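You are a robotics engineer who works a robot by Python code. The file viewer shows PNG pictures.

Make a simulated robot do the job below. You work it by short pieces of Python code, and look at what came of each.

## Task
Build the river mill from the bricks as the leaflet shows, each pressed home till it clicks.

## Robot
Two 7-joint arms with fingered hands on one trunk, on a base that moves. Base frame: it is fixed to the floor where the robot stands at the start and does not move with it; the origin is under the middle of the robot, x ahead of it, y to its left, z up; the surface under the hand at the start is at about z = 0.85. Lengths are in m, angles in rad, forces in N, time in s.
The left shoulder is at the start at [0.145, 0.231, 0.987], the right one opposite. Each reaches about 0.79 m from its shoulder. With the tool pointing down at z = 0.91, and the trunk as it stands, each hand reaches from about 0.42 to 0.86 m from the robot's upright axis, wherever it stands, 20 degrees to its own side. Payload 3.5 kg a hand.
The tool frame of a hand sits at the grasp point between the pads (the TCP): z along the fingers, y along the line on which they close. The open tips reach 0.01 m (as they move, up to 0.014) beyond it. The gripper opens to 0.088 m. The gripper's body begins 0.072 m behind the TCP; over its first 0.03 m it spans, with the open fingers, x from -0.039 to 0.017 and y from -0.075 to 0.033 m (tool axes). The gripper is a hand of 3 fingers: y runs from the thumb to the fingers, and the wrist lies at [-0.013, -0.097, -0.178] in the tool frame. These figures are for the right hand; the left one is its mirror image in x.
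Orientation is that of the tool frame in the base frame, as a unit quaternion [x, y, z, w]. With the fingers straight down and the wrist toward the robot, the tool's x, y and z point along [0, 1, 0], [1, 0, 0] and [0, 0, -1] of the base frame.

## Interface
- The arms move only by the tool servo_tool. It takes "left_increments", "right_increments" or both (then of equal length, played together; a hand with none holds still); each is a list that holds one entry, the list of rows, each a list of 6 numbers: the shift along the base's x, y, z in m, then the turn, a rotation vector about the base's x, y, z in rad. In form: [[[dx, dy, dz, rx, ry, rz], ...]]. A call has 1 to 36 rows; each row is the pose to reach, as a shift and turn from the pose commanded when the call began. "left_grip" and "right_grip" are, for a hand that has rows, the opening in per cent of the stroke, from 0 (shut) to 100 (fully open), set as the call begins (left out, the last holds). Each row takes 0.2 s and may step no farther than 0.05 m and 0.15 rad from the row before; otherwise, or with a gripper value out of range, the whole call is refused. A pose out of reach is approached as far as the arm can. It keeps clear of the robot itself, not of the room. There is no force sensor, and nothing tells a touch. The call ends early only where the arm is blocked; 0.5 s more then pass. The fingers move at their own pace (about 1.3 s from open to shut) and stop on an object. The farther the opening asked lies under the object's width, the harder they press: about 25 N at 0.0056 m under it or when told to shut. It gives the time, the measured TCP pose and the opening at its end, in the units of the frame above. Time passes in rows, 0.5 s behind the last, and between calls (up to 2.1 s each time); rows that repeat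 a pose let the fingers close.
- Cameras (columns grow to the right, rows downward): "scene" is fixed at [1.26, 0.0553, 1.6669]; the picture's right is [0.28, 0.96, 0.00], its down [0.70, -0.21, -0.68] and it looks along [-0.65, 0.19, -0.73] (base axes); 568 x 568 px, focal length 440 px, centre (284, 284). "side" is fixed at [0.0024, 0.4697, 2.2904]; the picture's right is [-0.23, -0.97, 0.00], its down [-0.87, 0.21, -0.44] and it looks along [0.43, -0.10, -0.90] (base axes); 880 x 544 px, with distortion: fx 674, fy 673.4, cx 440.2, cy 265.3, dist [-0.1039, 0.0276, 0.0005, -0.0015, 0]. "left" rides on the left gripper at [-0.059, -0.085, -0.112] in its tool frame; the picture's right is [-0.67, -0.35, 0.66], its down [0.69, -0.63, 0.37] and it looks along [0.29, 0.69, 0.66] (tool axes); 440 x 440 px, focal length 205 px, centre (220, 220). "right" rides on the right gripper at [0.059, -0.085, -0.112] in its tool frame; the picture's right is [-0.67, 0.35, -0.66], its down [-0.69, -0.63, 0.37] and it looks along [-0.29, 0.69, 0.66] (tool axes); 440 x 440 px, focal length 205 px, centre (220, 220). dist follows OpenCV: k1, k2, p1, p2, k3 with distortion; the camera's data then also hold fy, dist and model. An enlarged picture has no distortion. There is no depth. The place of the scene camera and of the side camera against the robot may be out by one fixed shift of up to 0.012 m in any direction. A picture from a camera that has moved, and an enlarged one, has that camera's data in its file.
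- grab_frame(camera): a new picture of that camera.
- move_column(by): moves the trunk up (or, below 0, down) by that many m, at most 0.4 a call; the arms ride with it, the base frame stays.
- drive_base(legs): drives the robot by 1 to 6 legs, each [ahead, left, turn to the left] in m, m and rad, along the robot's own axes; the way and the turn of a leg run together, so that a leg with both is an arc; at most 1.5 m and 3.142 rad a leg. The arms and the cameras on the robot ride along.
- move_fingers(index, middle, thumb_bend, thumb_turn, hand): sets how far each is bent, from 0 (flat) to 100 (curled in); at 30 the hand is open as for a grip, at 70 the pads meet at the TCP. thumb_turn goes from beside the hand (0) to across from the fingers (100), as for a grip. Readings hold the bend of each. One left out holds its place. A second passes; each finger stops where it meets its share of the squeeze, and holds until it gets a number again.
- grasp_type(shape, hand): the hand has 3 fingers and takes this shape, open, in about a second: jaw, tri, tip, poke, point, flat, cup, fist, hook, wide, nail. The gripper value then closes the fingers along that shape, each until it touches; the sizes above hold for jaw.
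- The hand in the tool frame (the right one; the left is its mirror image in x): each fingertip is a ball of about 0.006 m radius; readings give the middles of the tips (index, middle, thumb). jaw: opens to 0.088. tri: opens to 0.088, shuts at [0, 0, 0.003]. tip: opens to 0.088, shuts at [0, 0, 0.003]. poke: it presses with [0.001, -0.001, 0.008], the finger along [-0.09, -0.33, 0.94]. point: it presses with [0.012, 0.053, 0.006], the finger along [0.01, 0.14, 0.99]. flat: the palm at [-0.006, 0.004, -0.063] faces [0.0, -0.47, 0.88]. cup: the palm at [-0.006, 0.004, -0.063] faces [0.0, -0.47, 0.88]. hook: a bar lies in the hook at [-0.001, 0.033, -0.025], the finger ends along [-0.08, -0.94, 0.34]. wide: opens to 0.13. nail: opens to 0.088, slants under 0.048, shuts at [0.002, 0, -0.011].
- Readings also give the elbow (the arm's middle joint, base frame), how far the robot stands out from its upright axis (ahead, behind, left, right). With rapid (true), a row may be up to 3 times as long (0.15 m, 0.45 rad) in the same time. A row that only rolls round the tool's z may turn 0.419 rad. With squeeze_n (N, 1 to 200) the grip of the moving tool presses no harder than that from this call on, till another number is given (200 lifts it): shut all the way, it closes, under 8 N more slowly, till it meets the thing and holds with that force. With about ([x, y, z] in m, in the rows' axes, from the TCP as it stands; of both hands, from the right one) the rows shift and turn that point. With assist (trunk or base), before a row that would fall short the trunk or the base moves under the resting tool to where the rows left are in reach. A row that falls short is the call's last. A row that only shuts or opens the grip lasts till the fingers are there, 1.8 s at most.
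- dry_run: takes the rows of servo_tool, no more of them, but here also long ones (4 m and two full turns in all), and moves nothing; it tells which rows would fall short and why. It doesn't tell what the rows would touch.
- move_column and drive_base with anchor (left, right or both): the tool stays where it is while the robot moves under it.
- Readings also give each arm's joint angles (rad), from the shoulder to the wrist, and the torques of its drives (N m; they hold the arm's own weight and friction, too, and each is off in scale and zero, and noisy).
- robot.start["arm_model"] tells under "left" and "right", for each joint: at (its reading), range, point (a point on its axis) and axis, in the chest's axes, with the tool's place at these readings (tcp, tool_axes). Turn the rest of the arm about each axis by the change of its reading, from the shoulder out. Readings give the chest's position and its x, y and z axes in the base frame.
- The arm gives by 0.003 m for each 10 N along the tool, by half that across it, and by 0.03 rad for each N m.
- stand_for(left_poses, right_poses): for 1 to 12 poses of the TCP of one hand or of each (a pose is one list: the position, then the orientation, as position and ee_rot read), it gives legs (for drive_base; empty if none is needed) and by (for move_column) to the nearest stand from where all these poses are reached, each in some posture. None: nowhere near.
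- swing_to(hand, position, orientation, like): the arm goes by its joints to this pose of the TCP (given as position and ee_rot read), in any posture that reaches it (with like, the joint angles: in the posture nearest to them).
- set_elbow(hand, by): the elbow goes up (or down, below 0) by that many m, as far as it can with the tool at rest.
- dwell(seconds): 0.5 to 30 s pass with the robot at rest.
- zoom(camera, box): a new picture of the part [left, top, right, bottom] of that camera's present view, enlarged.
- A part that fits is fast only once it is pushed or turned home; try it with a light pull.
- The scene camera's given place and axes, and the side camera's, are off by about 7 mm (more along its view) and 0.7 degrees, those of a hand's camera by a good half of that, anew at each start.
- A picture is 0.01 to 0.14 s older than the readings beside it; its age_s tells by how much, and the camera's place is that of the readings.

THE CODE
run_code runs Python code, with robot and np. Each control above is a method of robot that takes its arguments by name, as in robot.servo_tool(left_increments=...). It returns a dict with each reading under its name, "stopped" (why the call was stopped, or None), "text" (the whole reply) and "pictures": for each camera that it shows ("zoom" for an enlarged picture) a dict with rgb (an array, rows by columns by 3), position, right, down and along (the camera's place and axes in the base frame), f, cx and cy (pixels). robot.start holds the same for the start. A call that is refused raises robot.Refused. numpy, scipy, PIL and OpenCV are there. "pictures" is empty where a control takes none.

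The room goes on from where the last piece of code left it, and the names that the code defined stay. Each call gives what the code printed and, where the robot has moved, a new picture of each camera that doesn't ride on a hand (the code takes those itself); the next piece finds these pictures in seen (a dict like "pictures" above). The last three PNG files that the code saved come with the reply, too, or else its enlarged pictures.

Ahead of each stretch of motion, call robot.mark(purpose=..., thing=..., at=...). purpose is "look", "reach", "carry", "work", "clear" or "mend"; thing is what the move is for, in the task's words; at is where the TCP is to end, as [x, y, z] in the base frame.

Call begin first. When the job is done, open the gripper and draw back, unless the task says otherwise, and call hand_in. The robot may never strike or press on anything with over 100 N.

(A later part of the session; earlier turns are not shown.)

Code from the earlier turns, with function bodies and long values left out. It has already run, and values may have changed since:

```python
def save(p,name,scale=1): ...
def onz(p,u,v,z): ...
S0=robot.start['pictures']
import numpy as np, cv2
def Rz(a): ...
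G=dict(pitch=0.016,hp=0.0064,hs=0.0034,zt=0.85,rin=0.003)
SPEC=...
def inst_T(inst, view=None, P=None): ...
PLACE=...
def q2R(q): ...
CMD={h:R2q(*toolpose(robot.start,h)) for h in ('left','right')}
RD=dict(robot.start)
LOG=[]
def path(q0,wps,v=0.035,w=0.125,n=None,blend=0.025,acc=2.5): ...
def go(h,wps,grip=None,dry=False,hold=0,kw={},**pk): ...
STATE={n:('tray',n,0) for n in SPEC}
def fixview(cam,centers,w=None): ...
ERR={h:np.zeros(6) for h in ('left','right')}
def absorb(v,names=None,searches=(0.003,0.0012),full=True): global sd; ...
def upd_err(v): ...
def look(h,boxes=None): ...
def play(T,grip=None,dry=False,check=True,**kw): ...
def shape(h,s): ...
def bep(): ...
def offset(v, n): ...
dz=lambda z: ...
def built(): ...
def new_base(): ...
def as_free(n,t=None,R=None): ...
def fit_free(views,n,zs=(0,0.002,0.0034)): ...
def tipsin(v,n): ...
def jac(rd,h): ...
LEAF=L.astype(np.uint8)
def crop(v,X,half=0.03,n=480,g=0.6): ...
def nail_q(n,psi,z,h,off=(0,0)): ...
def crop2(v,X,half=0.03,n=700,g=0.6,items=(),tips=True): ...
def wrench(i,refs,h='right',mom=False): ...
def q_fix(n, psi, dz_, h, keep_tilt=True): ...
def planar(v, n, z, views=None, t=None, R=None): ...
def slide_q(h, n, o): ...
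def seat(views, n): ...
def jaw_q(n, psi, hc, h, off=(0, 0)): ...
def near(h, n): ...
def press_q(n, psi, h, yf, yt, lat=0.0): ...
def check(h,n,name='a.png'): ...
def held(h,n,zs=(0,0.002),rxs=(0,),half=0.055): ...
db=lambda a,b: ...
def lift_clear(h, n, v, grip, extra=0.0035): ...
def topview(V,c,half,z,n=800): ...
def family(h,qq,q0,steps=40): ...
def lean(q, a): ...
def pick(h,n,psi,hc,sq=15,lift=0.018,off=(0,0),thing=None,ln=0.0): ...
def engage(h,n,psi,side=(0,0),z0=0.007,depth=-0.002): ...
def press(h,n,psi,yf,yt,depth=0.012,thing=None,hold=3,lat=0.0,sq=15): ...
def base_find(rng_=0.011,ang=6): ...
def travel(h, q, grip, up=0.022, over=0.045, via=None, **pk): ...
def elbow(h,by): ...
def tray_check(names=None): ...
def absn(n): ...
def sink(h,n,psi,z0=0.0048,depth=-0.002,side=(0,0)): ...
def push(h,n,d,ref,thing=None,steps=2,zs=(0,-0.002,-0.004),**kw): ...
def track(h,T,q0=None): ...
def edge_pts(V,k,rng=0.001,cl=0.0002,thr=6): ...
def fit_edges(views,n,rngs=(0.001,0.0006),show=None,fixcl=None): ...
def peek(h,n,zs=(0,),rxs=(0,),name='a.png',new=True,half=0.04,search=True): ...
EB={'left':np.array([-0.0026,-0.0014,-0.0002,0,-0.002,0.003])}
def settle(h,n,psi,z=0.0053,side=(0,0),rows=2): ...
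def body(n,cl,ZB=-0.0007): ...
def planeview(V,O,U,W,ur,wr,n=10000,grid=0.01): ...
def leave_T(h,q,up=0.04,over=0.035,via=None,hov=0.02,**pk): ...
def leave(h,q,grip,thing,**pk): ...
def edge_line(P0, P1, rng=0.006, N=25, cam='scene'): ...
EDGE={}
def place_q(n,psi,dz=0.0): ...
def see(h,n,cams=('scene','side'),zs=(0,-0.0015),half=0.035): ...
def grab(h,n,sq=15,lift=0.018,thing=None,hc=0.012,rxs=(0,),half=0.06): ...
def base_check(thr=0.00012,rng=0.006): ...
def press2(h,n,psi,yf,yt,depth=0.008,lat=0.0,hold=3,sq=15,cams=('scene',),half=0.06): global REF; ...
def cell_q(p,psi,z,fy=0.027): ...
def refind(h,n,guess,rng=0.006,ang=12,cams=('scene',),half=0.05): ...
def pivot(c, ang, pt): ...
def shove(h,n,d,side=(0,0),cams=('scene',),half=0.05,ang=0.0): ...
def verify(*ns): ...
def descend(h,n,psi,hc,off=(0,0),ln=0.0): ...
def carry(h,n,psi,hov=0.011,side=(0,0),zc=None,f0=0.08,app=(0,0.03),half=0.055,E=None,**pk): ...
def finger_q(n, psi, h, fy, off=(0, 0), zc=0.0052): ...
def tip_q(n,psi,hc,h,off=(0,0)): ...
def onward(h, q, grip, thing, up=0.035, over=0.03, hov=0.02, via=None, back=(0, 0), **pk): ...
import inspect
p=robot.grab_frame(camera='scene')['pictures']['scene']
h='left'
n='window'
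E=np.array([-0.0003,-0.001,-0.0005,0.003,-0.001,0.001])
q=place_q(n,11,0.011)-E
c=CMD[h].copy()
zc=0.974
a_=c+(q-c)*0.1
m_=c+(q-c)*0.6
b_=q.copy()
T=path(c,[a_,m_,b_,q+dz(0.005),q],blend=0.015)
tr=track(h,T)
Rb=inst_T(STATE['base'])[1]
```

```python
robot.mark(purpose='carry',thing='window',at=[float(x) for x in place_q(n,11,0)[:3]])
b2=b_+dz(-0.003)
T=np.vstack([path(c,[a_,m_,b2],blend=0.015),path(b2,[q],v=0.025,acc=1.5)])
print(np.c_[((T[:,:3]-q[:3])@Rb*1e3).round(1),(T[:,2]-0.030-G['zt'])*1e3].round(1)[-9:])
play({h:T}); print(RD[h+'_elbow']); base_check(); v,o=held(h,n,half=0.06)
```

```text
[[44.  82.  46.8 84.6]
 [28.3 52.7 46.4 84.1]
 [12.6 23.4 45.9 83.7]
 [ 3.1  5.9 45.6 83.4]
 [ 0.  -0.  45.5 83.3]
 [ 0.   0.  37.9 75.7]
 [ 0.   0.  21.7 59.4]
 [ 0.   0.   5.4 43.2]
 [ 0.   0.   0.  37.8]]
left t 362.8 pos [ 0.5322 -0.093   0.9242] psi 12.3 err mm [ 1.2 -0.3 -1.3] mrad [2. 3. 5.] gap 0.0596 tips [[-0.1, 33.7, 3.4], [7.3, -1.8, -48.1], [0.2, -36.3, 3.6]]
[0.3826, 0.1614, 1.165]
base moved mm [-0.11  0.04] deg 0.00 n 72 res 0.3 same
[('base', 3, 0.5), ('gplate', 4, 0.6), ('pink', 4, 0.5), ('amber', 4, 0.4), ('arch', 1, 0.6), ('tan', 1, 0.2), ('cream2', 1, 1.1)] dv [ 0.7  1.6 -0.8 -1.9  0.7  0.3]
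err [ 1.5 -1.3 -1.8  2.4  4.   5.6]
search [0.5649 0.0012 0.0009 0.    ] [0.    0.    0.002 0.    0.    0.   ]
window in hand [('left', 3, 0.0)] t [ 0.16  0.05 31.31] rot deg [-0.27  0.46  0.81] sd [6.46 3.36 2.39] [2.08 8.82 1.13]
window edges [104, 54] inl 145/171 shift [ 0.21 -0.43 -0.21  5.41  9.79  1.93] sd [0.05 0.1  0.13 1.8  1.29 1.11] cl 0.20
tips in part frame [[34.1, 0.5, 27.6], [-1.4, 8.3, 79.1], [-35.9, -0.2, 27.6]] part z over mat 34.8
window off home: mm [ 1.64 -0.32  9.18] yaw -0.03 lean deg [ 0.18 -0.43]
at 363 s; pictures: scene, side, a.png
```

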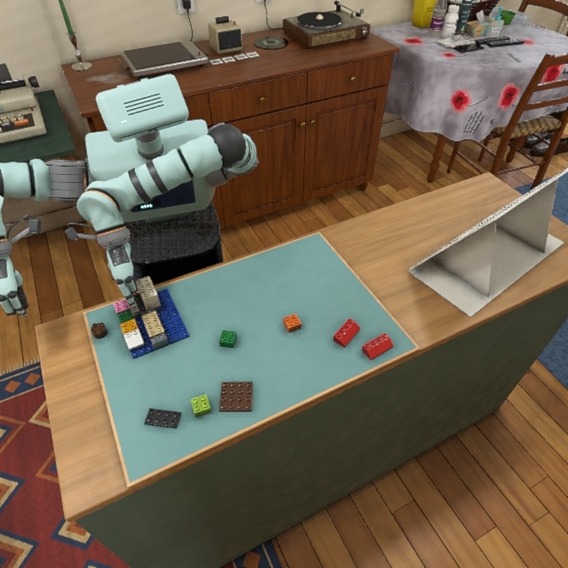

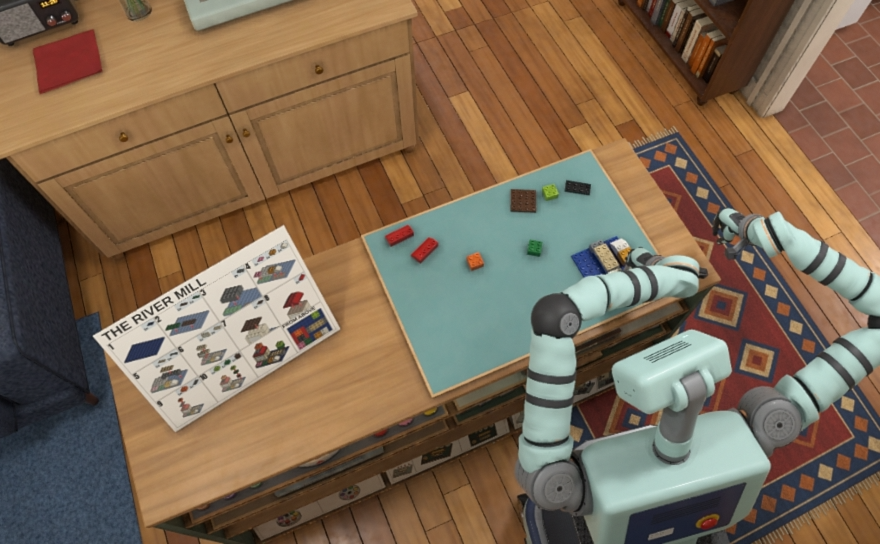

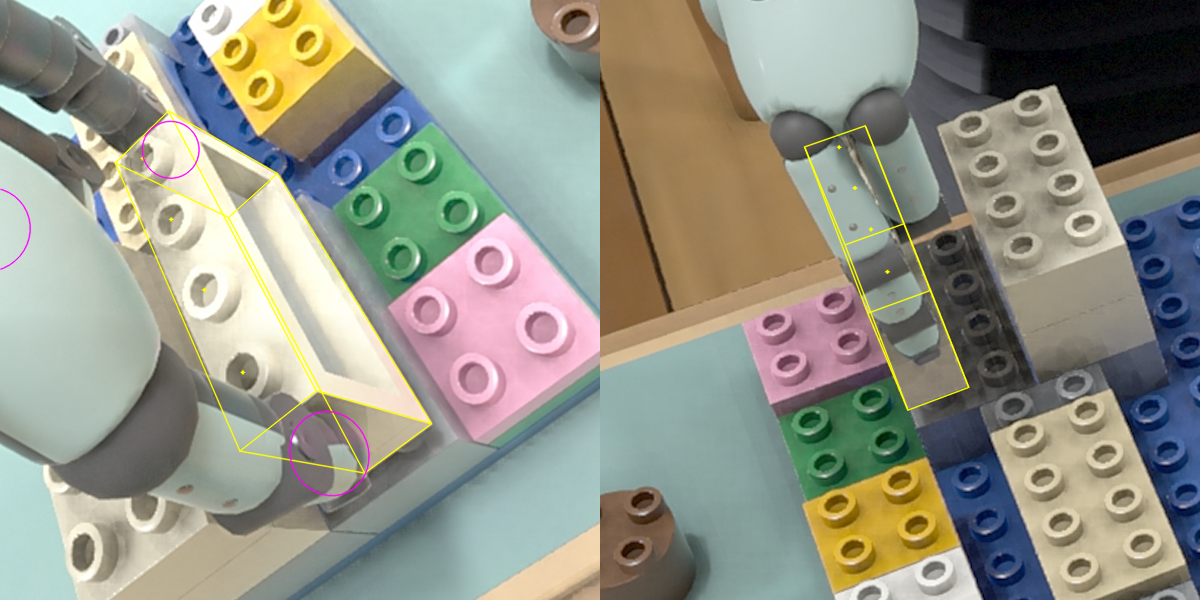

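```python
v,o=settle(h,n,11,z=0.0055)
```

```text
left t 363.5 pos [ 0.53   -0.093   0.9195] psi 11.9 err mm [ 0.9 -0.5 -2.3] mrad [ 3.  1. -4.] gap 0.0587 tips [[-0.1, 33.7, 3.4], [7.3, -1.8, -48.1], [-1.2, -36.6, 2.8]]
[('base', 3, 0.8), ('gplate', 4, 0.7), ('pink', 4, 0.4), ('amber', 4, 0.7), ('white', 2, 0.4), ('arch', 1, 0.3), ('tan', 1, 0.6), ('cream2', 1, 1.3)] dv [-1.2  0.9 -0.1 -0.5  0.1 -0.5]
err [ 0.9 -1.8 -1.5  4.4  0.8 -3.3]
search [ 6.207e-01  3.000e-04 -3.000e-04  3.490e-02] [0 0 0 0 0 0]
window in hand [('left', 3, 0.4)] t [ 0.72  2.56 33.04] rot deg [-1.57  0.67  0.54] sd [6.46 3.45 2.38] [2.16 8.81 1.14]
window edges [105, 52] inl 141/170 shift [ -1.21  -2.76  -1.83  30.58  -5.7  -11.78] sd [0.05 0.11 0.12 2.32 1.3  1.08] cl 0.20
tips in part frame [[33.9, 0.4, 27.8], [-1.6, 8.3, 79.3], [-36.4, -0.4, 28.4]] part z over mat 31.4
window off home: mm [-0.37 -1.13  5.75] yaw 0.54 lean deg [-0.07  0.59]
at 364 s; pictures: scene, side, a.png
```

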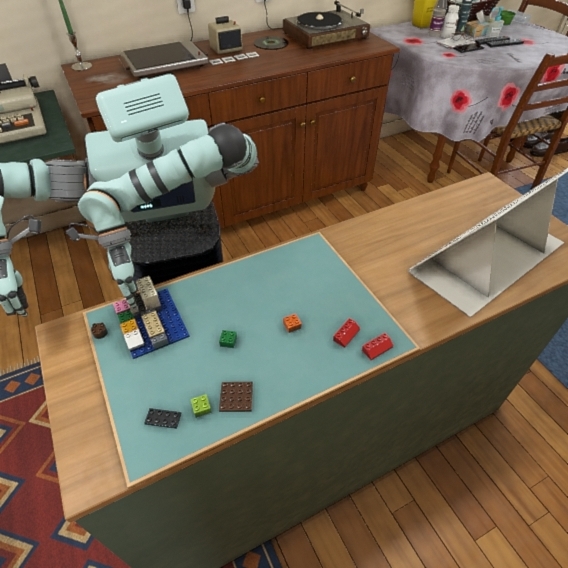

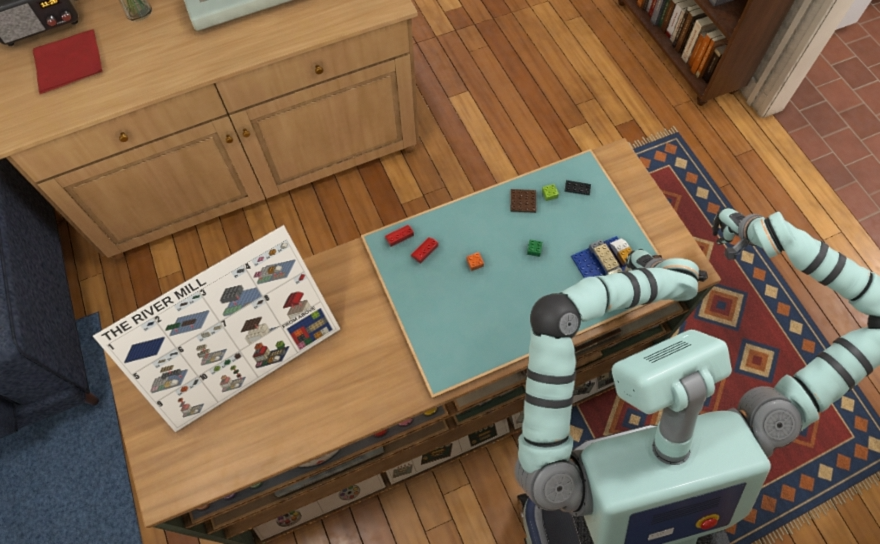

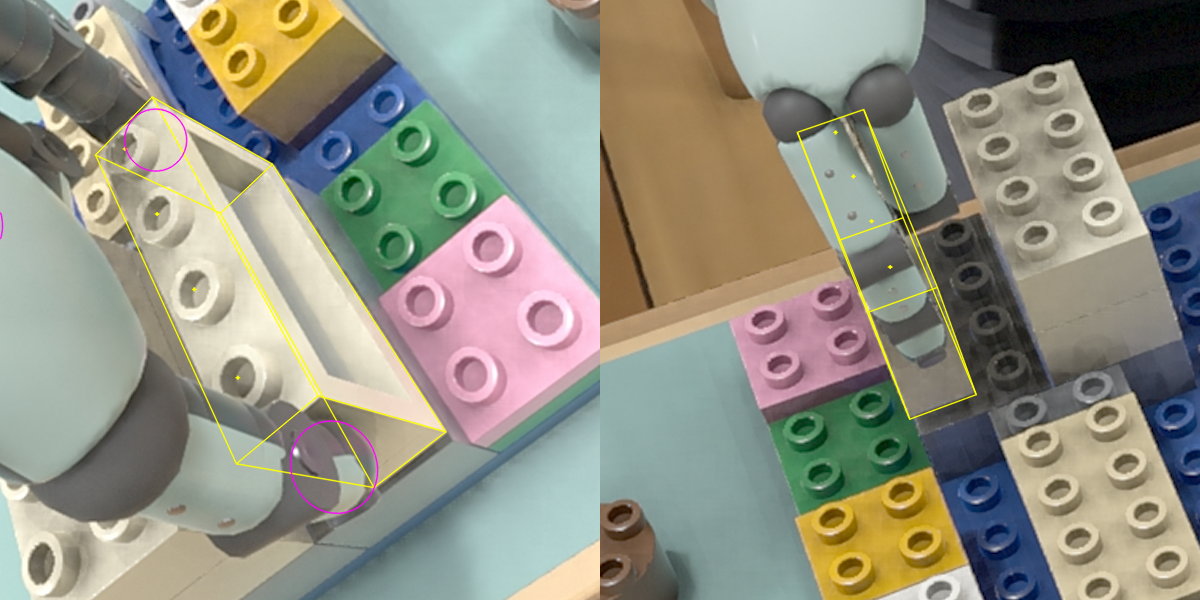

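```python
REF=len(LOG)-1
v,o=sink(h,n,11,z0=0.0052,depth=-0.001)
```

```text
left t 364.5 pos [ 0.5295 -0.0927  0.9185] psi 11.9 err mm [ 0.1 -1.1  3.4] mrad [3. 3. 7.] gap 0.0581 tips [[-0.1, 33.7, 3.4], [7.3, -1.8, -48.1], [-1.2, -36.6, 2.8]]
force [-1.3  0.8 -8.2]
base moved mm [-0.1   0.03] deg 0.00 n 70 res 0.3 same
[('base', 3, 0.9), ('gplate', 4, 0.4), ('pink', 4, 0.4), ('amber', 4, 0.7), ('white', 1, 0.3), ('arch', 1, 0.5), ('tan', 1, 0.6), ('cream2', 1, 1.3)] dv [-0.3  0.6 -0.  -1.5 -0.1  0.4]
err [ 0.2 -2.2  2.1  3.   1.4  5.7]
search [6.172e-01 9.000e-04 3.000e-04 0.000e+00] [0 0 0 0 0 0]
window in hand [('left', 3, 0.3)] t [ 0.06  2.82 32.33] rot deg [-1.74 -0.21  0.61] sd [6.46 3.41 2.34] [2.13 8.81 1.16]
window edges [104, 53] inl 146/170 shift [ -0.59  -2.8   -1.9   30.29  10.75 -12.84] sd [0.06 0.13 0.14 2.35 1.33 1.23] cl 0.20
tips in part frame [[33.8, 0.5, 26.9], [-1.6, 8.4, 78.5], [-36.5, -0.4, 27.7]] part z over mat 29.0
window off home: mm [-0.61 -0.35  3.4 ] yaw 0.51 lean deg [-0.13  0.01]
at 364 s; pictures: scene, side, a.png
```

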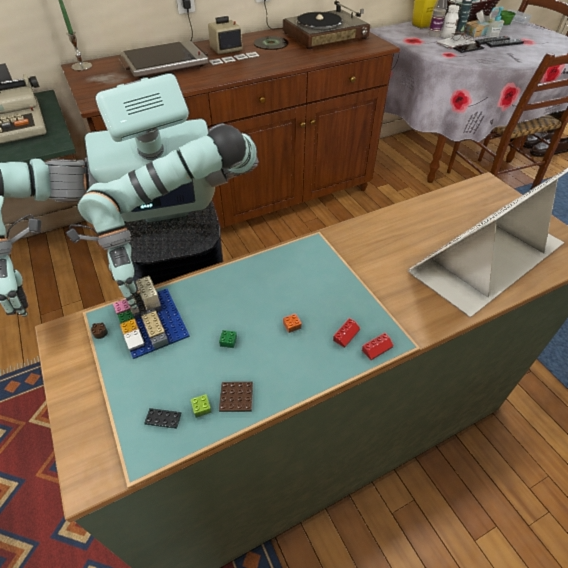

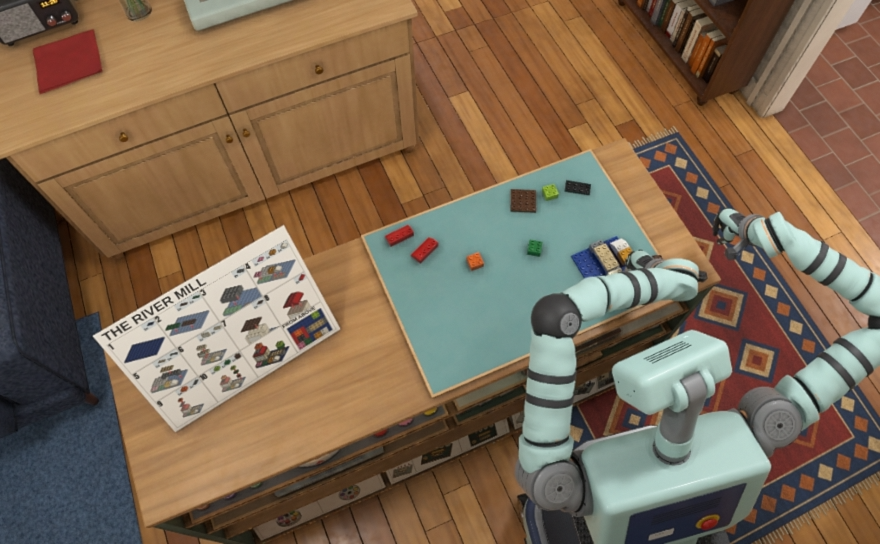

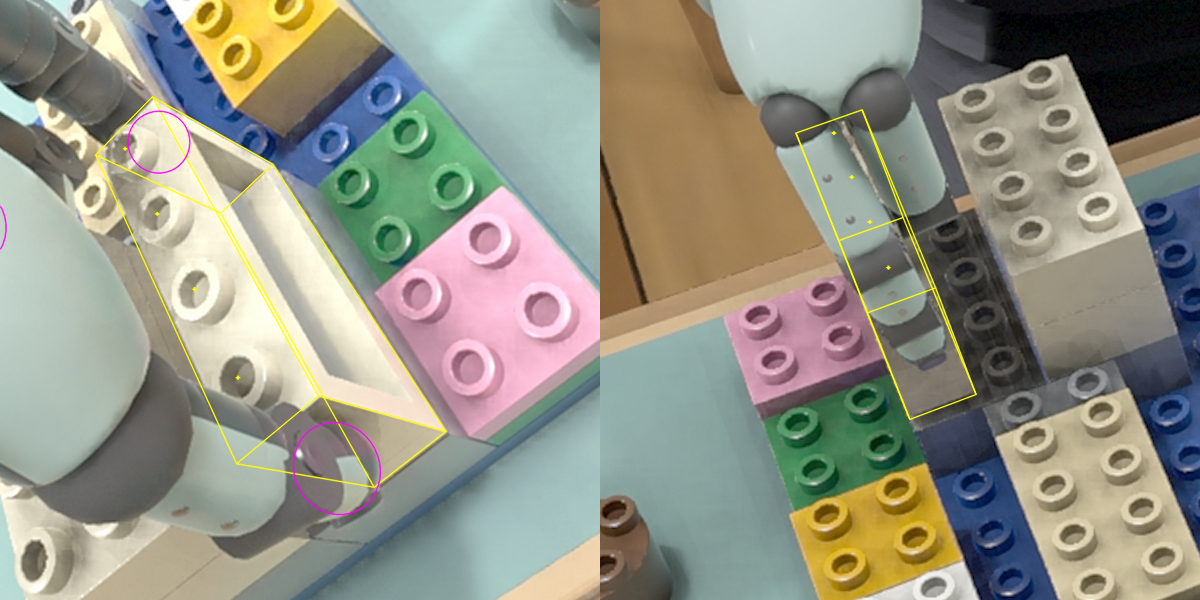

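```python
c=CMD[h].copy(); robot.mark(purpose='work',thing='window',at=[float(x) for x in (c+dz(-0.006))[:3]])
play({h:np.array([c+dz(-0.003)+db(0.0003,0.0003),c+dz(-0.006)+db(0.0004,0.0004)])})
print('force',wrench(len(LOG)-1,[REF],h)[0]); base_check(); v=peek(h,n,zs=(0,-0.002,-0.004),new=False,half=0.055); o=offset(v,n)
```

```text
left t 365.3 pos [ 0.5301 -0.0926  0.9108] psi 11.9 err mm [ 0.4 -1.5  1.7] mrad [4. 4. 7.] gap 0.0593 tips [[-0.1, 33.7, 3.4], [7.3, -1.8, -48.1], [-0.4, -36.0, 2.9]]
force [-0.7  0.4 -7.9]
base moved mm [-0.97 -0.25] deg -0.09 n 67 res 0.3 NEW
[('base', 2, 0.7), ('gplate', 4, 0.5), ('pink', 4, 0.4), ('amber', 4, 0.6), ('white', 1, 0.6), ('arch', 1, 0.3), ('cream2', 1, 0.7)] dv [-1.1  0.1 -1.1 -1.4 -0.5 -0.2]
err [-0.  -2.1  2.4  2.3  3.9  6.6]
search [0.4843 0.0015 0.0015 0.    ] [0 0 0 0 0 0]
window in hand [('left', 2, 0.0)] t [-0.07  0.53 28.93] rot deg [-0.37 -0.04  1.18] sd [6.63 7.14 5.45] [3.8  8.96 2.16]
window edges [104, 52] inl 142/167 shift [-0.49 -0.82 -0.63  6.56 -3.21 -8.79] sd [0.05 0.09 0.12 2.15 1.29 1.09] cl 0.20
tips in part frame [[34.1, 0.7, 24.8], [-1.4, 7.5, 76.4], [-35.6, -0.3, 25.5]] part z over mat 25.4
window off home: mm [ 0.26  0.19 -0.22] yaw -0.15 lean deg [0.02 0.66]
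at 365 s; pictures: scene, side, a.png
```

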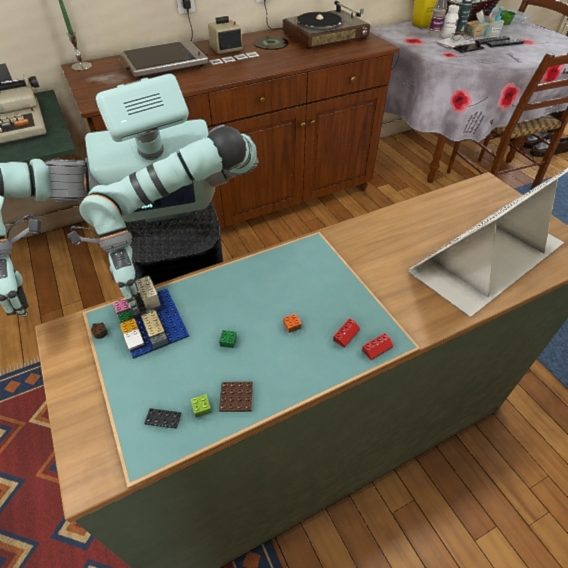

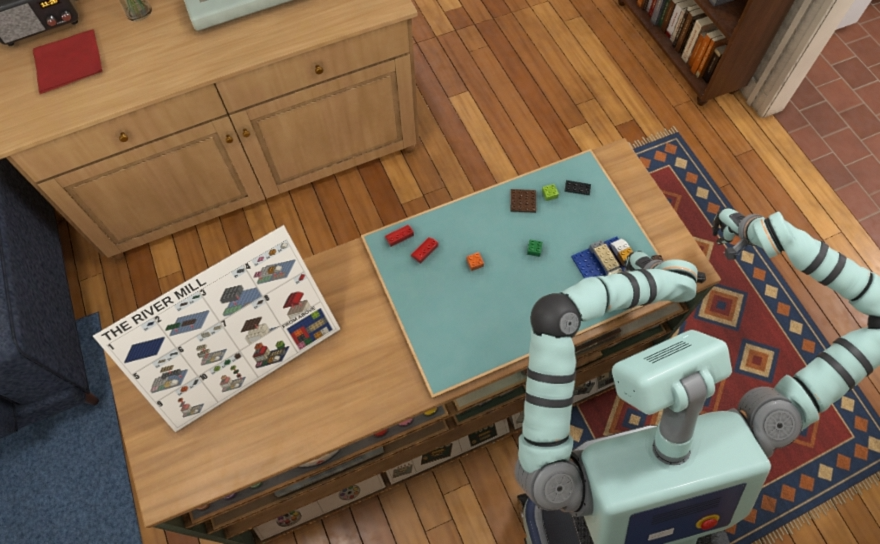

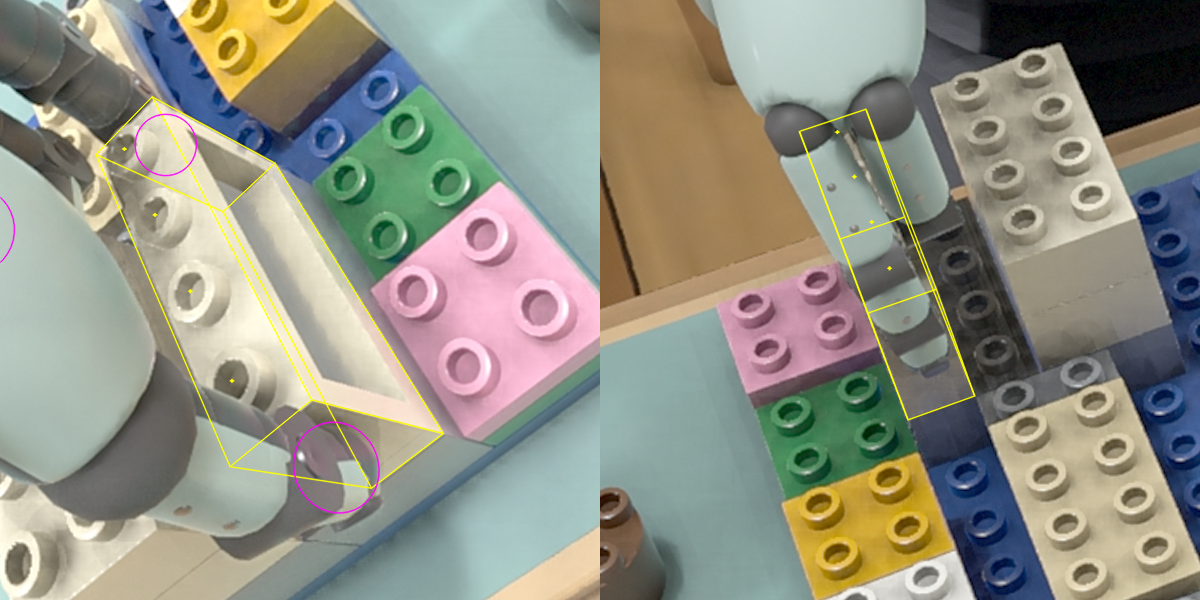

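```python
STATE['window']=('on','window',bep())
t,R=inst_T(STATE['big']); yaw=np.degrees(np.arctan2(R[1,0],R[0,0])); print(t,yaw)
p=t+R@[0,0.008,0]; qB=cell_q(p,yaw,0.015,fy=0.0495); print(qB)
leave(h,qB-EB[h],86,'brown 4x4 plate',up=0.045,over=0.03,hov=0.02)
shape(h,'jaw')
verify('window')
```

```text
[0.81232855 0.08513549 0.85771682] -16.00300308174847
[ 0.76637337  0.10445339  0.87271682  0.          0.         -0.27930509]
rows 15 elbow min 1.04 margin 0.36
left t 369.3 pos [0.7692 0.1043 0.8922] psi -15.8 err mm [ 1.  -1.4 -1.5] mrad [ 1. -4.  6.] gap 0.0751 tips [[-0.1, 43.1, 2.7], [6.8, -3.1, -40.2], [0.4, -43.5, 2.9]]
[0.4381, 0.289, 1.0419] [2.061, 0.742, -1.374, 0.981, 1.81, -1.279, 0.827]
left t 370.2 pos [0.7683 0.1047 0.8933] psi -15.8 err mm [ 0.1 -1.  -0.4] mrad [ 1. -4.  6.] gap 0.0851 tips [[-4.3, 48.7, 2.3], [9.1, 42.7, 3.4], [0.1, -50.2, 0.7]]
base moved mm [0.13 0.02] deg 0.02 n 75 res 0.3 NEW
window seat: z 0.07 +- 0.06 lean [-0.71 -0.04] res [0.6 0.9 0.5 0.6 0.7 0.6 0.7 0.7]
at 370 s; pictures: scene, side, 2373_zoom.png, 2374_zoom.png, 2375_zoom.png
```

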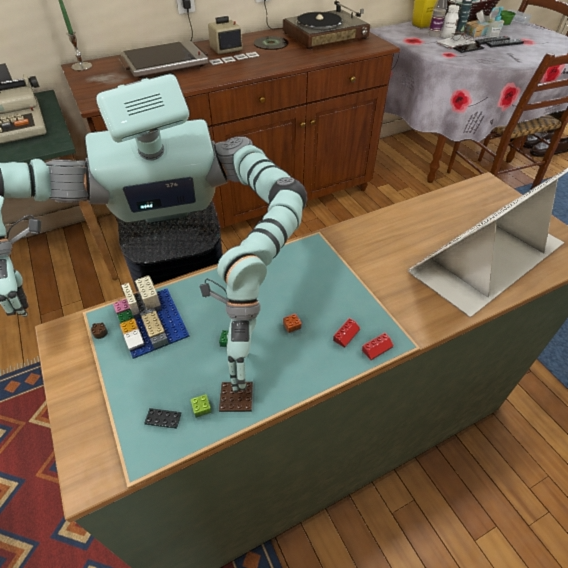

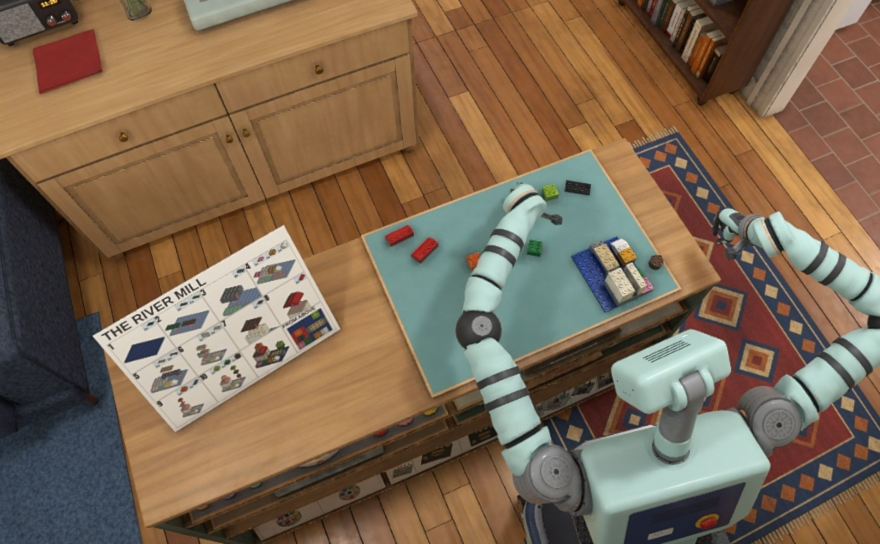

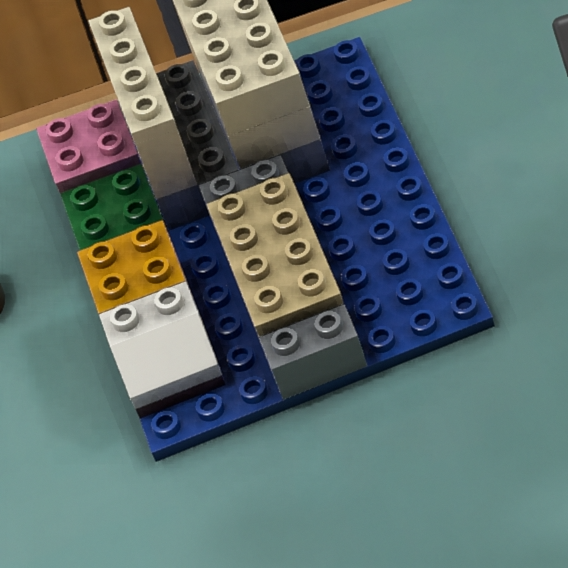

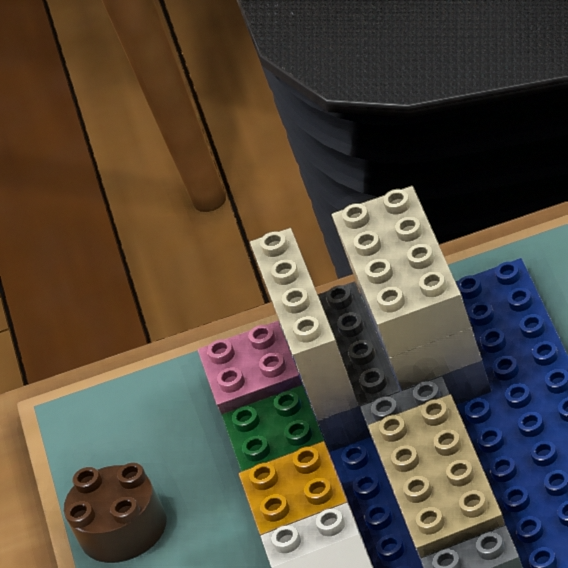

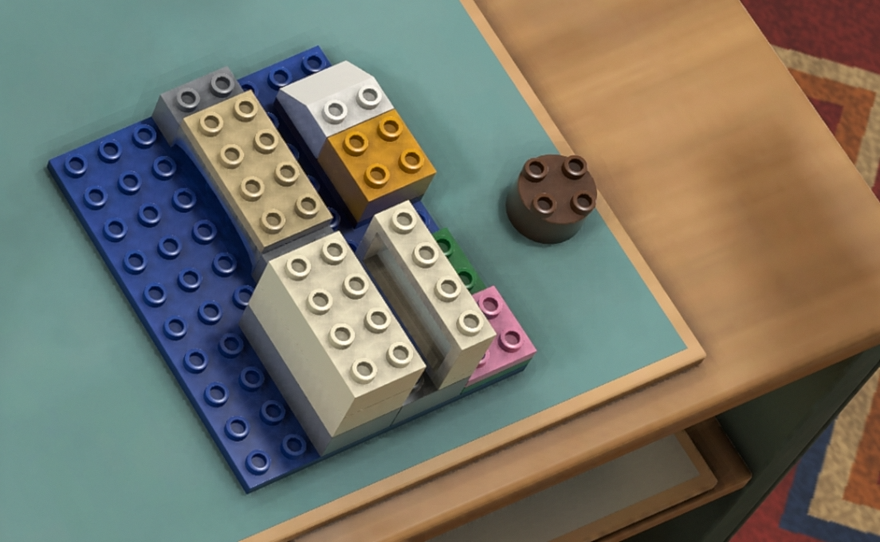

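```python
verify('cream2')
r=robot.grab_frame(camera='left'); print({k:v for k,v in r.items() if k not in('pictures','text')}.keys()); print(r.get('left_fingertips'))
v=near(h,'big')
```

```text
base moved mm [0. 0.] deg -0.00 n 75 res 0.4 same
cream2 seat: z -0.03 +- 0.04 lean [0.32 0.14] res [0.1 0.6 0.3 0.9 0.1 0.2 0.6 0.3 0.4 0.3 0.1 0.5 0.1 0.5 0.4 0.4]
dict_keys(['stopped', 'taken'])
None
[('black', 5, 0.3), ('lime', 4, 0.1), ('green', 4, 0.6)] dv [-0.4  0.1 -0.1 -0.5 -0.4  0.3]
err [-0.7 -2.2 -0.3  2.8 -3.8  5.2]
big coarse [1.1864 0.     0.     0.    ] [('left', 13, np.float64(1.0)), ('scene', 13, np.float64(0.7))] [ 0.8121  0.0851 -0.2795]
moved [-0.2  0.  -0.2]
tips in part frame [[0.7, 1.1, 33.4], [-5.3, 14.5, 32.3], [-98.2, 5.2, 35.1]] part z over mat 0.0
at 370 s; pictures: a.png
```

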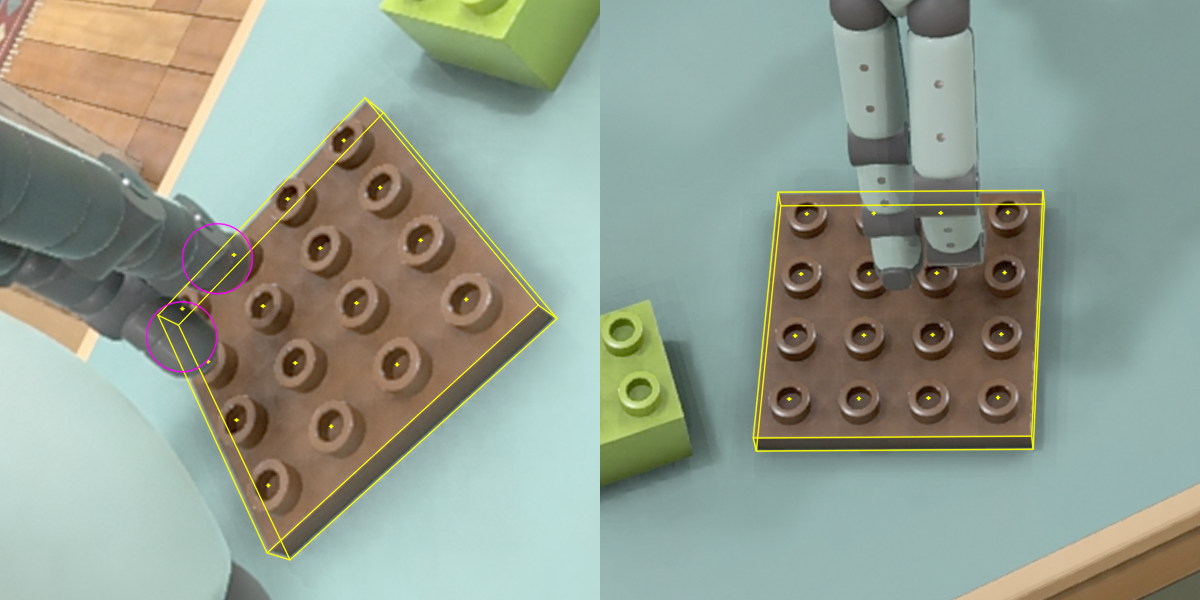

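```python
last=None
for rd,cm in LOG[-120:]:
    tp=(np.array(rd['left_fingertips'])*1e3).round(1)
    if last is None or np.abs(tp-last).max()>3:
        print(round(rd['t'],1),tp.tolist()); last=tp
print([k for k in RD])
print({k:RD[k] for k in RD if 'left' in k})
V=fixview('side',[np.array([0.80,0.09,0.91])]); save(V['tiles'][0]['rgb'],'b.png')
V=fixview('scene',[np.array([0.80,0.09,0.91])]); save(V['tiles'][0]['rgb'],'c.png')
```

```text
169.3 [[-5.2, 42.8, 2.7], [9.3, 43.3, 3.0], [0.3, -43.8, 2.8]]
170.4 [[-4.6, 31.1, 2.8], [8.7, 32.8, 2.7], [-0.7, -37.3, 2.5]]
176.5 [[-4.8, 41.6, 2.6], [8.6, 41.2, 2.6], [-0.7, -41.7, 1.7]]
178.2 [[-5.2, 16.1, 1.9], [9.1, 17.7, 0.9], [-0.3, -15.9, 0.9]]
179.1 [[-5.2, 23.2, 4.5], [9.7, 22.0, 2.6], [-0.2, -24.1, 3.3]]
182.7 [[-4.8, 42.4, 3.7], [8.4, 42.6, 3.3], [-0.6, -43.8, 3.8]]
185.1 [[-5.1, 30.8, 4.3], [8.7, 30.2, 4.0], [0.1, -38.0, 3.1]]
191.6 [[-5.2, 41.1, 2.2], [9.4, 39.9, 2.6], [-0.1, -42.5, 2.7]]
193.4 [[-5.2, 22.5, 2.9], [9.6, 23.6, 3.0], [0.8, -23.8, 2.2]]
197.3 [[-4.8, 27.5, 3.2], [8.6, 27.3, 3.2], [0.2, -25.7, 1.8]]
199.3 [[-4.8, 27.5, 3.2], [8.6, 27.3, 3.2], [2.0, -33.8, 4.0]]
201.0 [[-5.4, 15.9, 3.0], [9.4, 15.6, 3.0], [-0.3, -14.0, 1.4]]
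201.9 [[-3.9, 15.6, 3.3], [9.3, 15.8, 4.1], [-0.1, -17.8, 2.9]]
204.2 [[-4.7, 27.1, 4.2], [9.0, 27.1, 4.4], [-0.1, -28.1, 2.9]]
211.4 [[-5.1, 18.7, 3.0], [9.3, 18.5, 3.1], [0.1, -20.1, 3.5]]
224.4 [[-5.8, 26.3, 3.1], [9.1, 26.9, 3.4], [0.3, -27.9, 2.7]]
226.7 [[-6.0, 18.6, 3.1], [9.3, 19.1, 4.4], [0.7, -19.4, 2.0]]
240.6 [[-4.9, 26.9, 3.0], [9.3, 27.2, 2.6], [-0.2, -28.1, 2.2]]
273.0 [[-5.3, 18.8, 2.7], [9.9, 18.8, 2.8], [-0.1, -19.6, 1.9]]
280.3 [[-5.4, 24.1, 3.0], [8.6, 23.6, 4.2], [0.0, -23.7, 2.1]]
282.1 [[-4.1, 1.5, 1.3], [9.6, 1.9, 0.1], [2.6, -3.4, 0.3]]
283.0 [[-5.2, 6.5, 3.1], [9.3, 6.9, 2.9], [0.2, -7.9, 2.7]]
287.4 [[-5.7, 25.9, 2.5], [10.0, 26.6, 3.6], [0.5, -27.1, 2.5]]
296.4 [[-5.2, 20.0, 3.1], [8.8, 19.4, 3.1], [-0.8, -20.5, 0.8]]
308.0 [[-5.6, 23.5, 3.3], [10.9, 24.2, 2.3], [1.0, -24.3, 1.4]]
312.2 [[-4.4, 23.7, 4.1], [8.8, 21.0, 3.6], [-1.4, -24.0, 2.2]]
314.8 [[-4.3, 26.7, 3.8], [9.3, 27.4, 2.5], [-0.2, -27.9, 2.2]]
316.8 [[-5.2, 18.1, 2.7], [9.4, 17.0, 3.4], [0.1, -22.1, 2.4]]
325.8 [[-5.0, 32.3, 4.2], [9.1, 31.5, 2.9], [-0.1, -32.8, 2.5]]
332.8 [[-4.7, 43.2, 3.3], [9.0, 43.2, 2.7], [0.1, -44.3, 1.3]]
334.9 [[-5.3, 34.8, 3.1], [9.0, 35.9, 2.5], [-0.2, -35.7, 3.0]]
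343.3 [[-4.6, 40.5, 3.6], [9.8, 39.9, 2.7], [1.2, -41.0, 1.7]]
344.3 [[-4.4, 24.7, 3.6], [9.4, 26.0, 3.0], [0.1, -24.7, 2.5]]
345.6 [[-4.4, 24.7, 3.6], [8.8, 23.6, 3.2], [1.2, -21.2, 1.3]]
354.5 [[-0.5, 44.5, 2.8], [7.7, -3.1, -40.1], [0.0, -44.8, 2.5]]
356.0 [[-0.9, 33.0, 3.4], [7.5, -3.4, -45.2], [0.2, -36.3, 3.6]]
369.3 [[-0.1, 43.1, 2.7], [6.8, -3.1, -40.2], [0.4, -43.5, 2.9]]
['stopped', 'text', 't', 'left_position', 'left_ee_rot', 'left_finger_gap', 'left_shape', 'left_bend', 'left_fingertips', 'left_joint angles', 'left_joint torques', 'left_elbow', 'right_position', 'right_ee_rot', 'right_finger_gap', 'right_shape', 'right_bend', 'right_fingertips', 'right_joint angles', 'right_joint torques', 'right_elbow', 'trunk travel left (down, up)', 'robot x, y, heading', 'stands out', 'chest position', 'chest axes', 'pictures', 'arm_model', "right joints allow a turn about the tool's z of", 'right hand out of reach, approached as far as the arm can', "left joints allow a turn about the tool's z of", 'stopped in row 10 (left hand)']
{'left_position': [0.7683, 0.1047, 0.8933], 'left_ee_rot': [0.798, 0.603, 0.001, -0.001], 'left_finger_gap': 0.0851, 'left_shape': 'jaw', 'left_bend': [30.0, 36.0, 33.0, 97.0], 'left_fingertips': [[-0.0043, 0.0487, 0.0023], [0.0091, 0.0427, 0.0034], [0.0001, -0.0502, 0.0007]], 'left_joint angles': [2.061, 0.74, -1.374, 0.981, 1.81, -1.279, 0.829], 'left_joint torques': [15.15, 3.52, 6.78, -0.3, -0.16, 0.24, 0.11], 'left_elbow': [0.4381, 0.289, 1.0419], 'trunk travel left (down, up)': [-0.075, 0.379], "left joints allow a turn about the tool's z of": [0.698, -1.047], 'stopped in row 10 (left hand)': 'the arm was blocked; the commanded pose is now the measured one'}
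at 370 s; pictures: b.png, c.png
```

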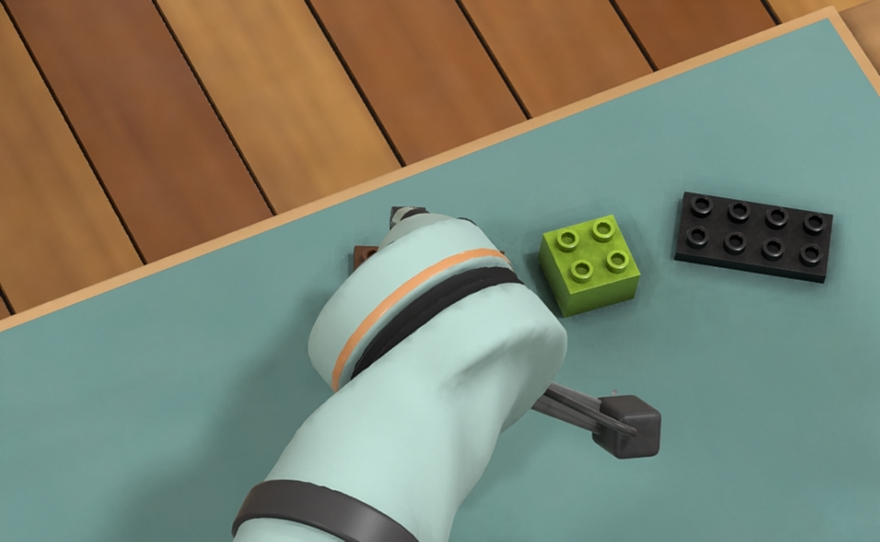

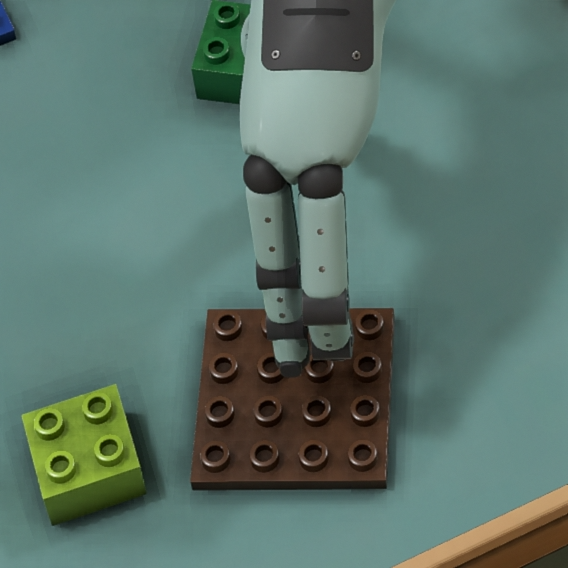

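```python
t,R=inst_T(STATE['big']); yaw=np.degrees(np.arctan2(R[1,0],R[0,0]))
p=t+R@[0,0.008,0]; qB=cell_q(p,yaw,0.0152,fy=0.0437)-ERR[h]
go(h,[qB+dz(0.007)],grip=86,n=3)
v=look(h); absorb(v,[m for m in STATE if STATE[m][0] not in('hand','free')],full=False); print('err',(upd_err(v)*1e3).round(1)); tipsin(v,'big')
V=fixview('scene',[t]); save(np.hstack([crop2(v,t+[0,0,0.012],0.055,600,items=[STATE['big']]),crop2(V,t+[0,0,0.012],0.06,600,items=[STATE['big']])]),'a.png')
```

```text
left t 371.3 pos [0.7729 0.104  0.8798] psi -16.3 err mm [ 0.4 -1.1 -0.4] mrad [ 6. -1.  1.] gap 0.0751 tips [[-4.8, 43.8, 2.9], [10.2, 44.7, 3.0], [-0.7, -44.5, 2.2]]
[('big', 12, 0.3), ('black', 7, 0.2), ('lime', 4, 0.9), ('green', 3, 0.5)] dv [-0.5 -0.3 -0.5 -0.   1.5 -0.8]
err [-0.4 -1.9 -1.4  5.2 -1.4 -0.3]
tips in part frame [[0.3, 1.3, 18.0], [1.3, 16.3, 17.9], [-88.0, 5.9, 19.0]] part z over mat 0.0
at 371 s; pictures: scene, side, a.png
```

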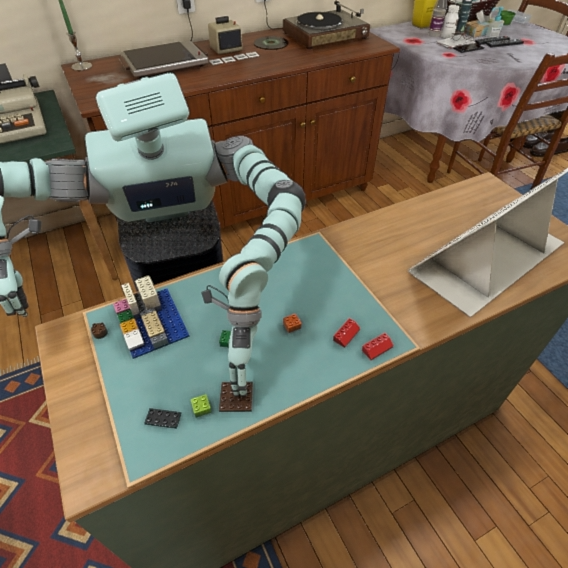

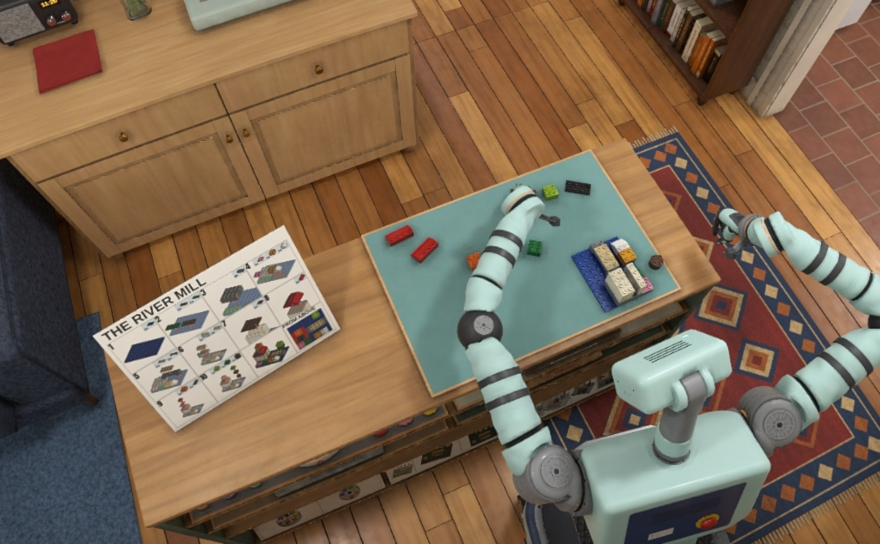

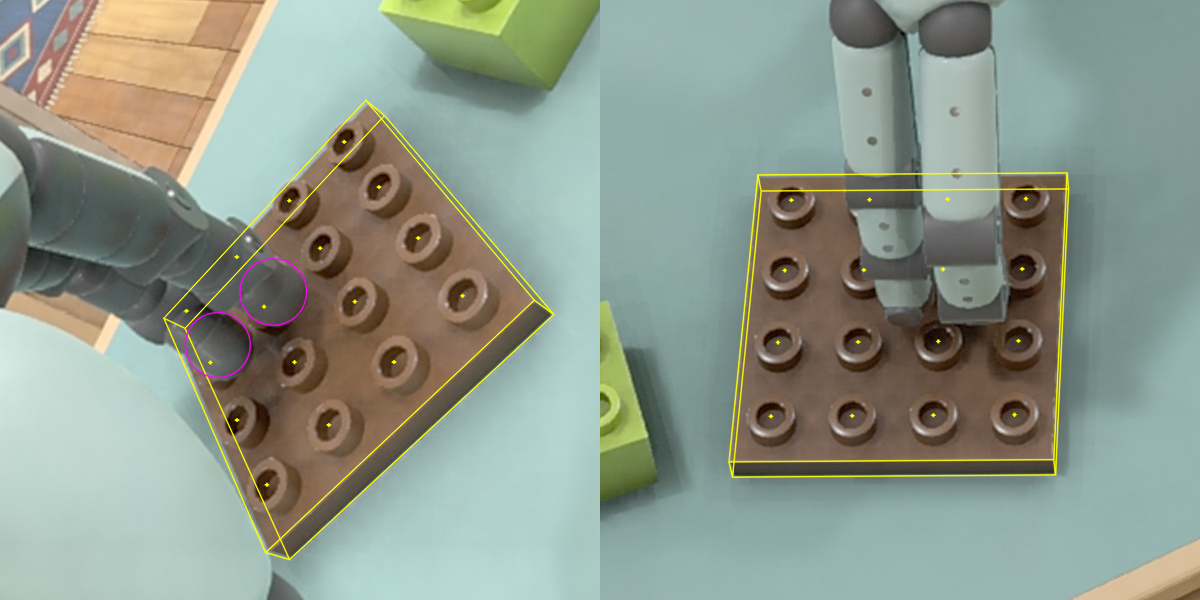

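```python
def rect(c,yaw,hx,hy): 
    R=Rz(yaw)[:2,:2]; return np.array([np.asarray(c[:2])+R@[a*hx,b*hy] for a,b in((1,1),(1,-1),(-1,-1),(-1,1))])
def pdist(A,B):
    def d(P,Qq):
        m=1e9
        for i in range(len(Qq)):
            a,b=Qq[i],Qq[(i+1)%len(Qq)]; u=b-a; s=np.clip(((P-a)@u)/(u@u+1e-12),0,1); m=min(m,np.linalg.norm(P-a-s[:,None]*u,axis=1).min())
        return m
    return min(d(A,B),d(B,A))
def foot(m):
    t,R=inst_T(STATE[m]); return rect(t,np.arctan2(R[1,0],R[0,0]),SPEC[m][0]*0.008,SPEC[m][1]*0.008)
O,a=EDGE['left']; e1=np.array([np.cos(a),np.sin(a),0]); e2=np.array([-np.sin(a),np.cos(a),0]); O=np.r_[O[:2],0]
fin=O+e1*0.085+e2*0.007; print(fin)
psiE=np.degrees(a)+180
E1=ERR[h].copy(); E2=np.array([0.0003,-0.0022,-0.001,0.002,0.002,0.0])
W=[(t[0],t[1],yaw),(0.757,0.162,-8),(0.69,0.173,0),(0.592,0.176,6),(0.575,0.28,psiE+1),(fin[0],fin[1],psiE+1)]
def dq(w,E): 
    p=np.r_[w[0],w[1],0]+Rz(np.radians(w[2]))@[0,0.008,0]; return cell_q(p,w[2],0.016,fy=0.044)-E
wp=[dq(w,E1+(E2-E1)*i/5) for i,w in enumerate(W)]
Td=path(wp[0],wp[1:],v=0.025,blend=0.03); tr=track(h,Td)
print(len(Td),'elbow min %.2f'%min(e[2] for _,e,m,j in tr),'margin %.2f'%min(m for _,e,m,j in tr))
Tf=path(wp[0],wp[1:],v=0.025,blend=0.03,n=120)
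for m in ('green','orange','lime','red2'):
    F=foot(m); ds=[];dt=[]
    for q in Tf:
        R_=q2R(q); c=q[:3]+R_@[-0.006,0.044,0]; ds.append(pdist(rect(c,q[5],0.032,0.032),F)); dt.append(pdist((q[:3]+R_@[0,-0.045,0])[None,:2],F))
    print(m,'plate %.1f thumb %.1f'%(min(ds)*1e3,min(dt)*1e3))
play({h:np.vstack([wp[0],Td])},dry=True); print(wp[0]-CMD[h])
```

```text
[0.57817807 0.44504585 0.        ]
24 elbow min 1.03 margin 0.24
green plate 23.4 thumb 32.3
orange plate 15.6 thumb 45.2
lime plate 16.7 thumb 114.0
red2 plate 86.4 thumb 155.9
DRY 25 ok
[-0.00060278 -0.00027124 -0.0050307  -0.00245533 -0.0024093   0.00546573]
at 371 s; pictures: scene, side
```

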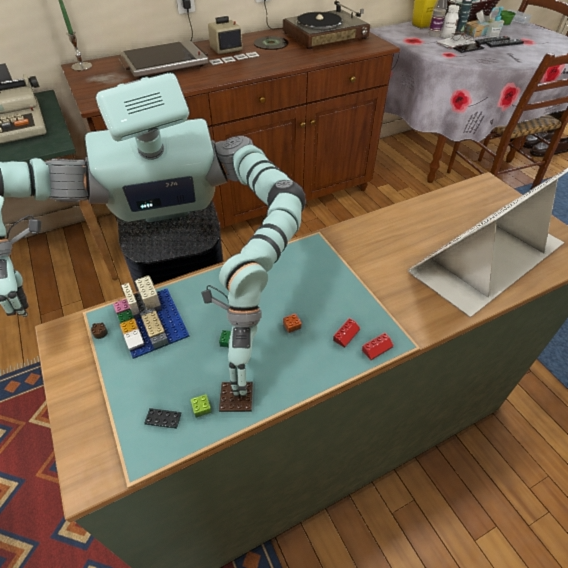

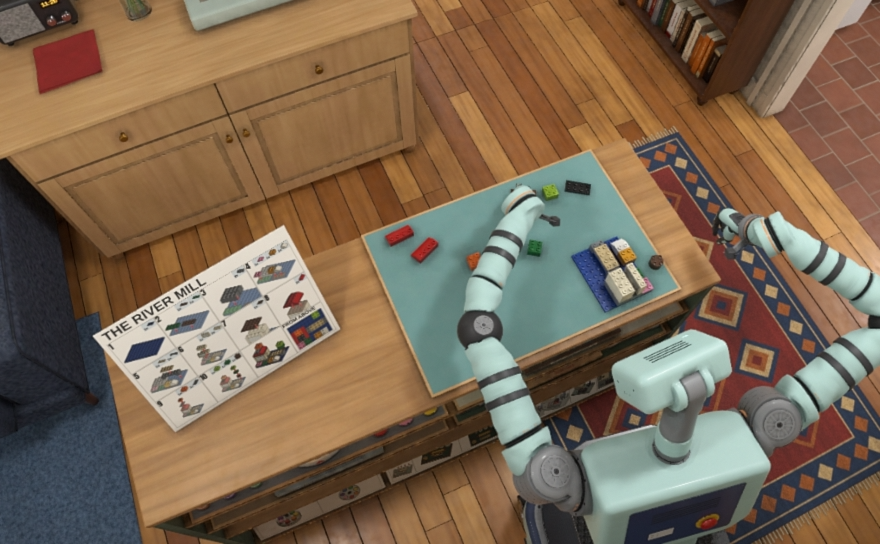

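```python
print(np.array([e for _,e,m,j in tr])[::3].round(3))
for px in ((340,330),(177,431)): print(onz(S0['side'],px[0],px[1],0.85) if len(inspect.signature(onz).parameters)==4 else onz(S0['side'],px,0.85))
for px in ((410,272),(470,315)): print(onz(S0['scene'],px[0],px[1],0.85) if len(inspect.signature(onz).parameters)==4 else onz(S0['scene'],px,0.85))
```

```text
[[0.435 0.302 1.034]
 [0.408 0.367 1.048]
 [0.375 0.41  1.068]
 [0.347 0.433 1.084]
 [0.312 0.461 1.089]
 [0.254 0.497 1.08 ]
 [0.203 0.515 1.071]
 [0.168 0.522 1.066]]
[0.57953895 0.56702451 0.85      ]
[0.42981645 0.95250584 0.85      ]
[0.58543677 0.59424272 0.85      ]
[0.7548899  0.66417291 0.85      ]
at 371 s; pictures: none, as the robot has not moved
```

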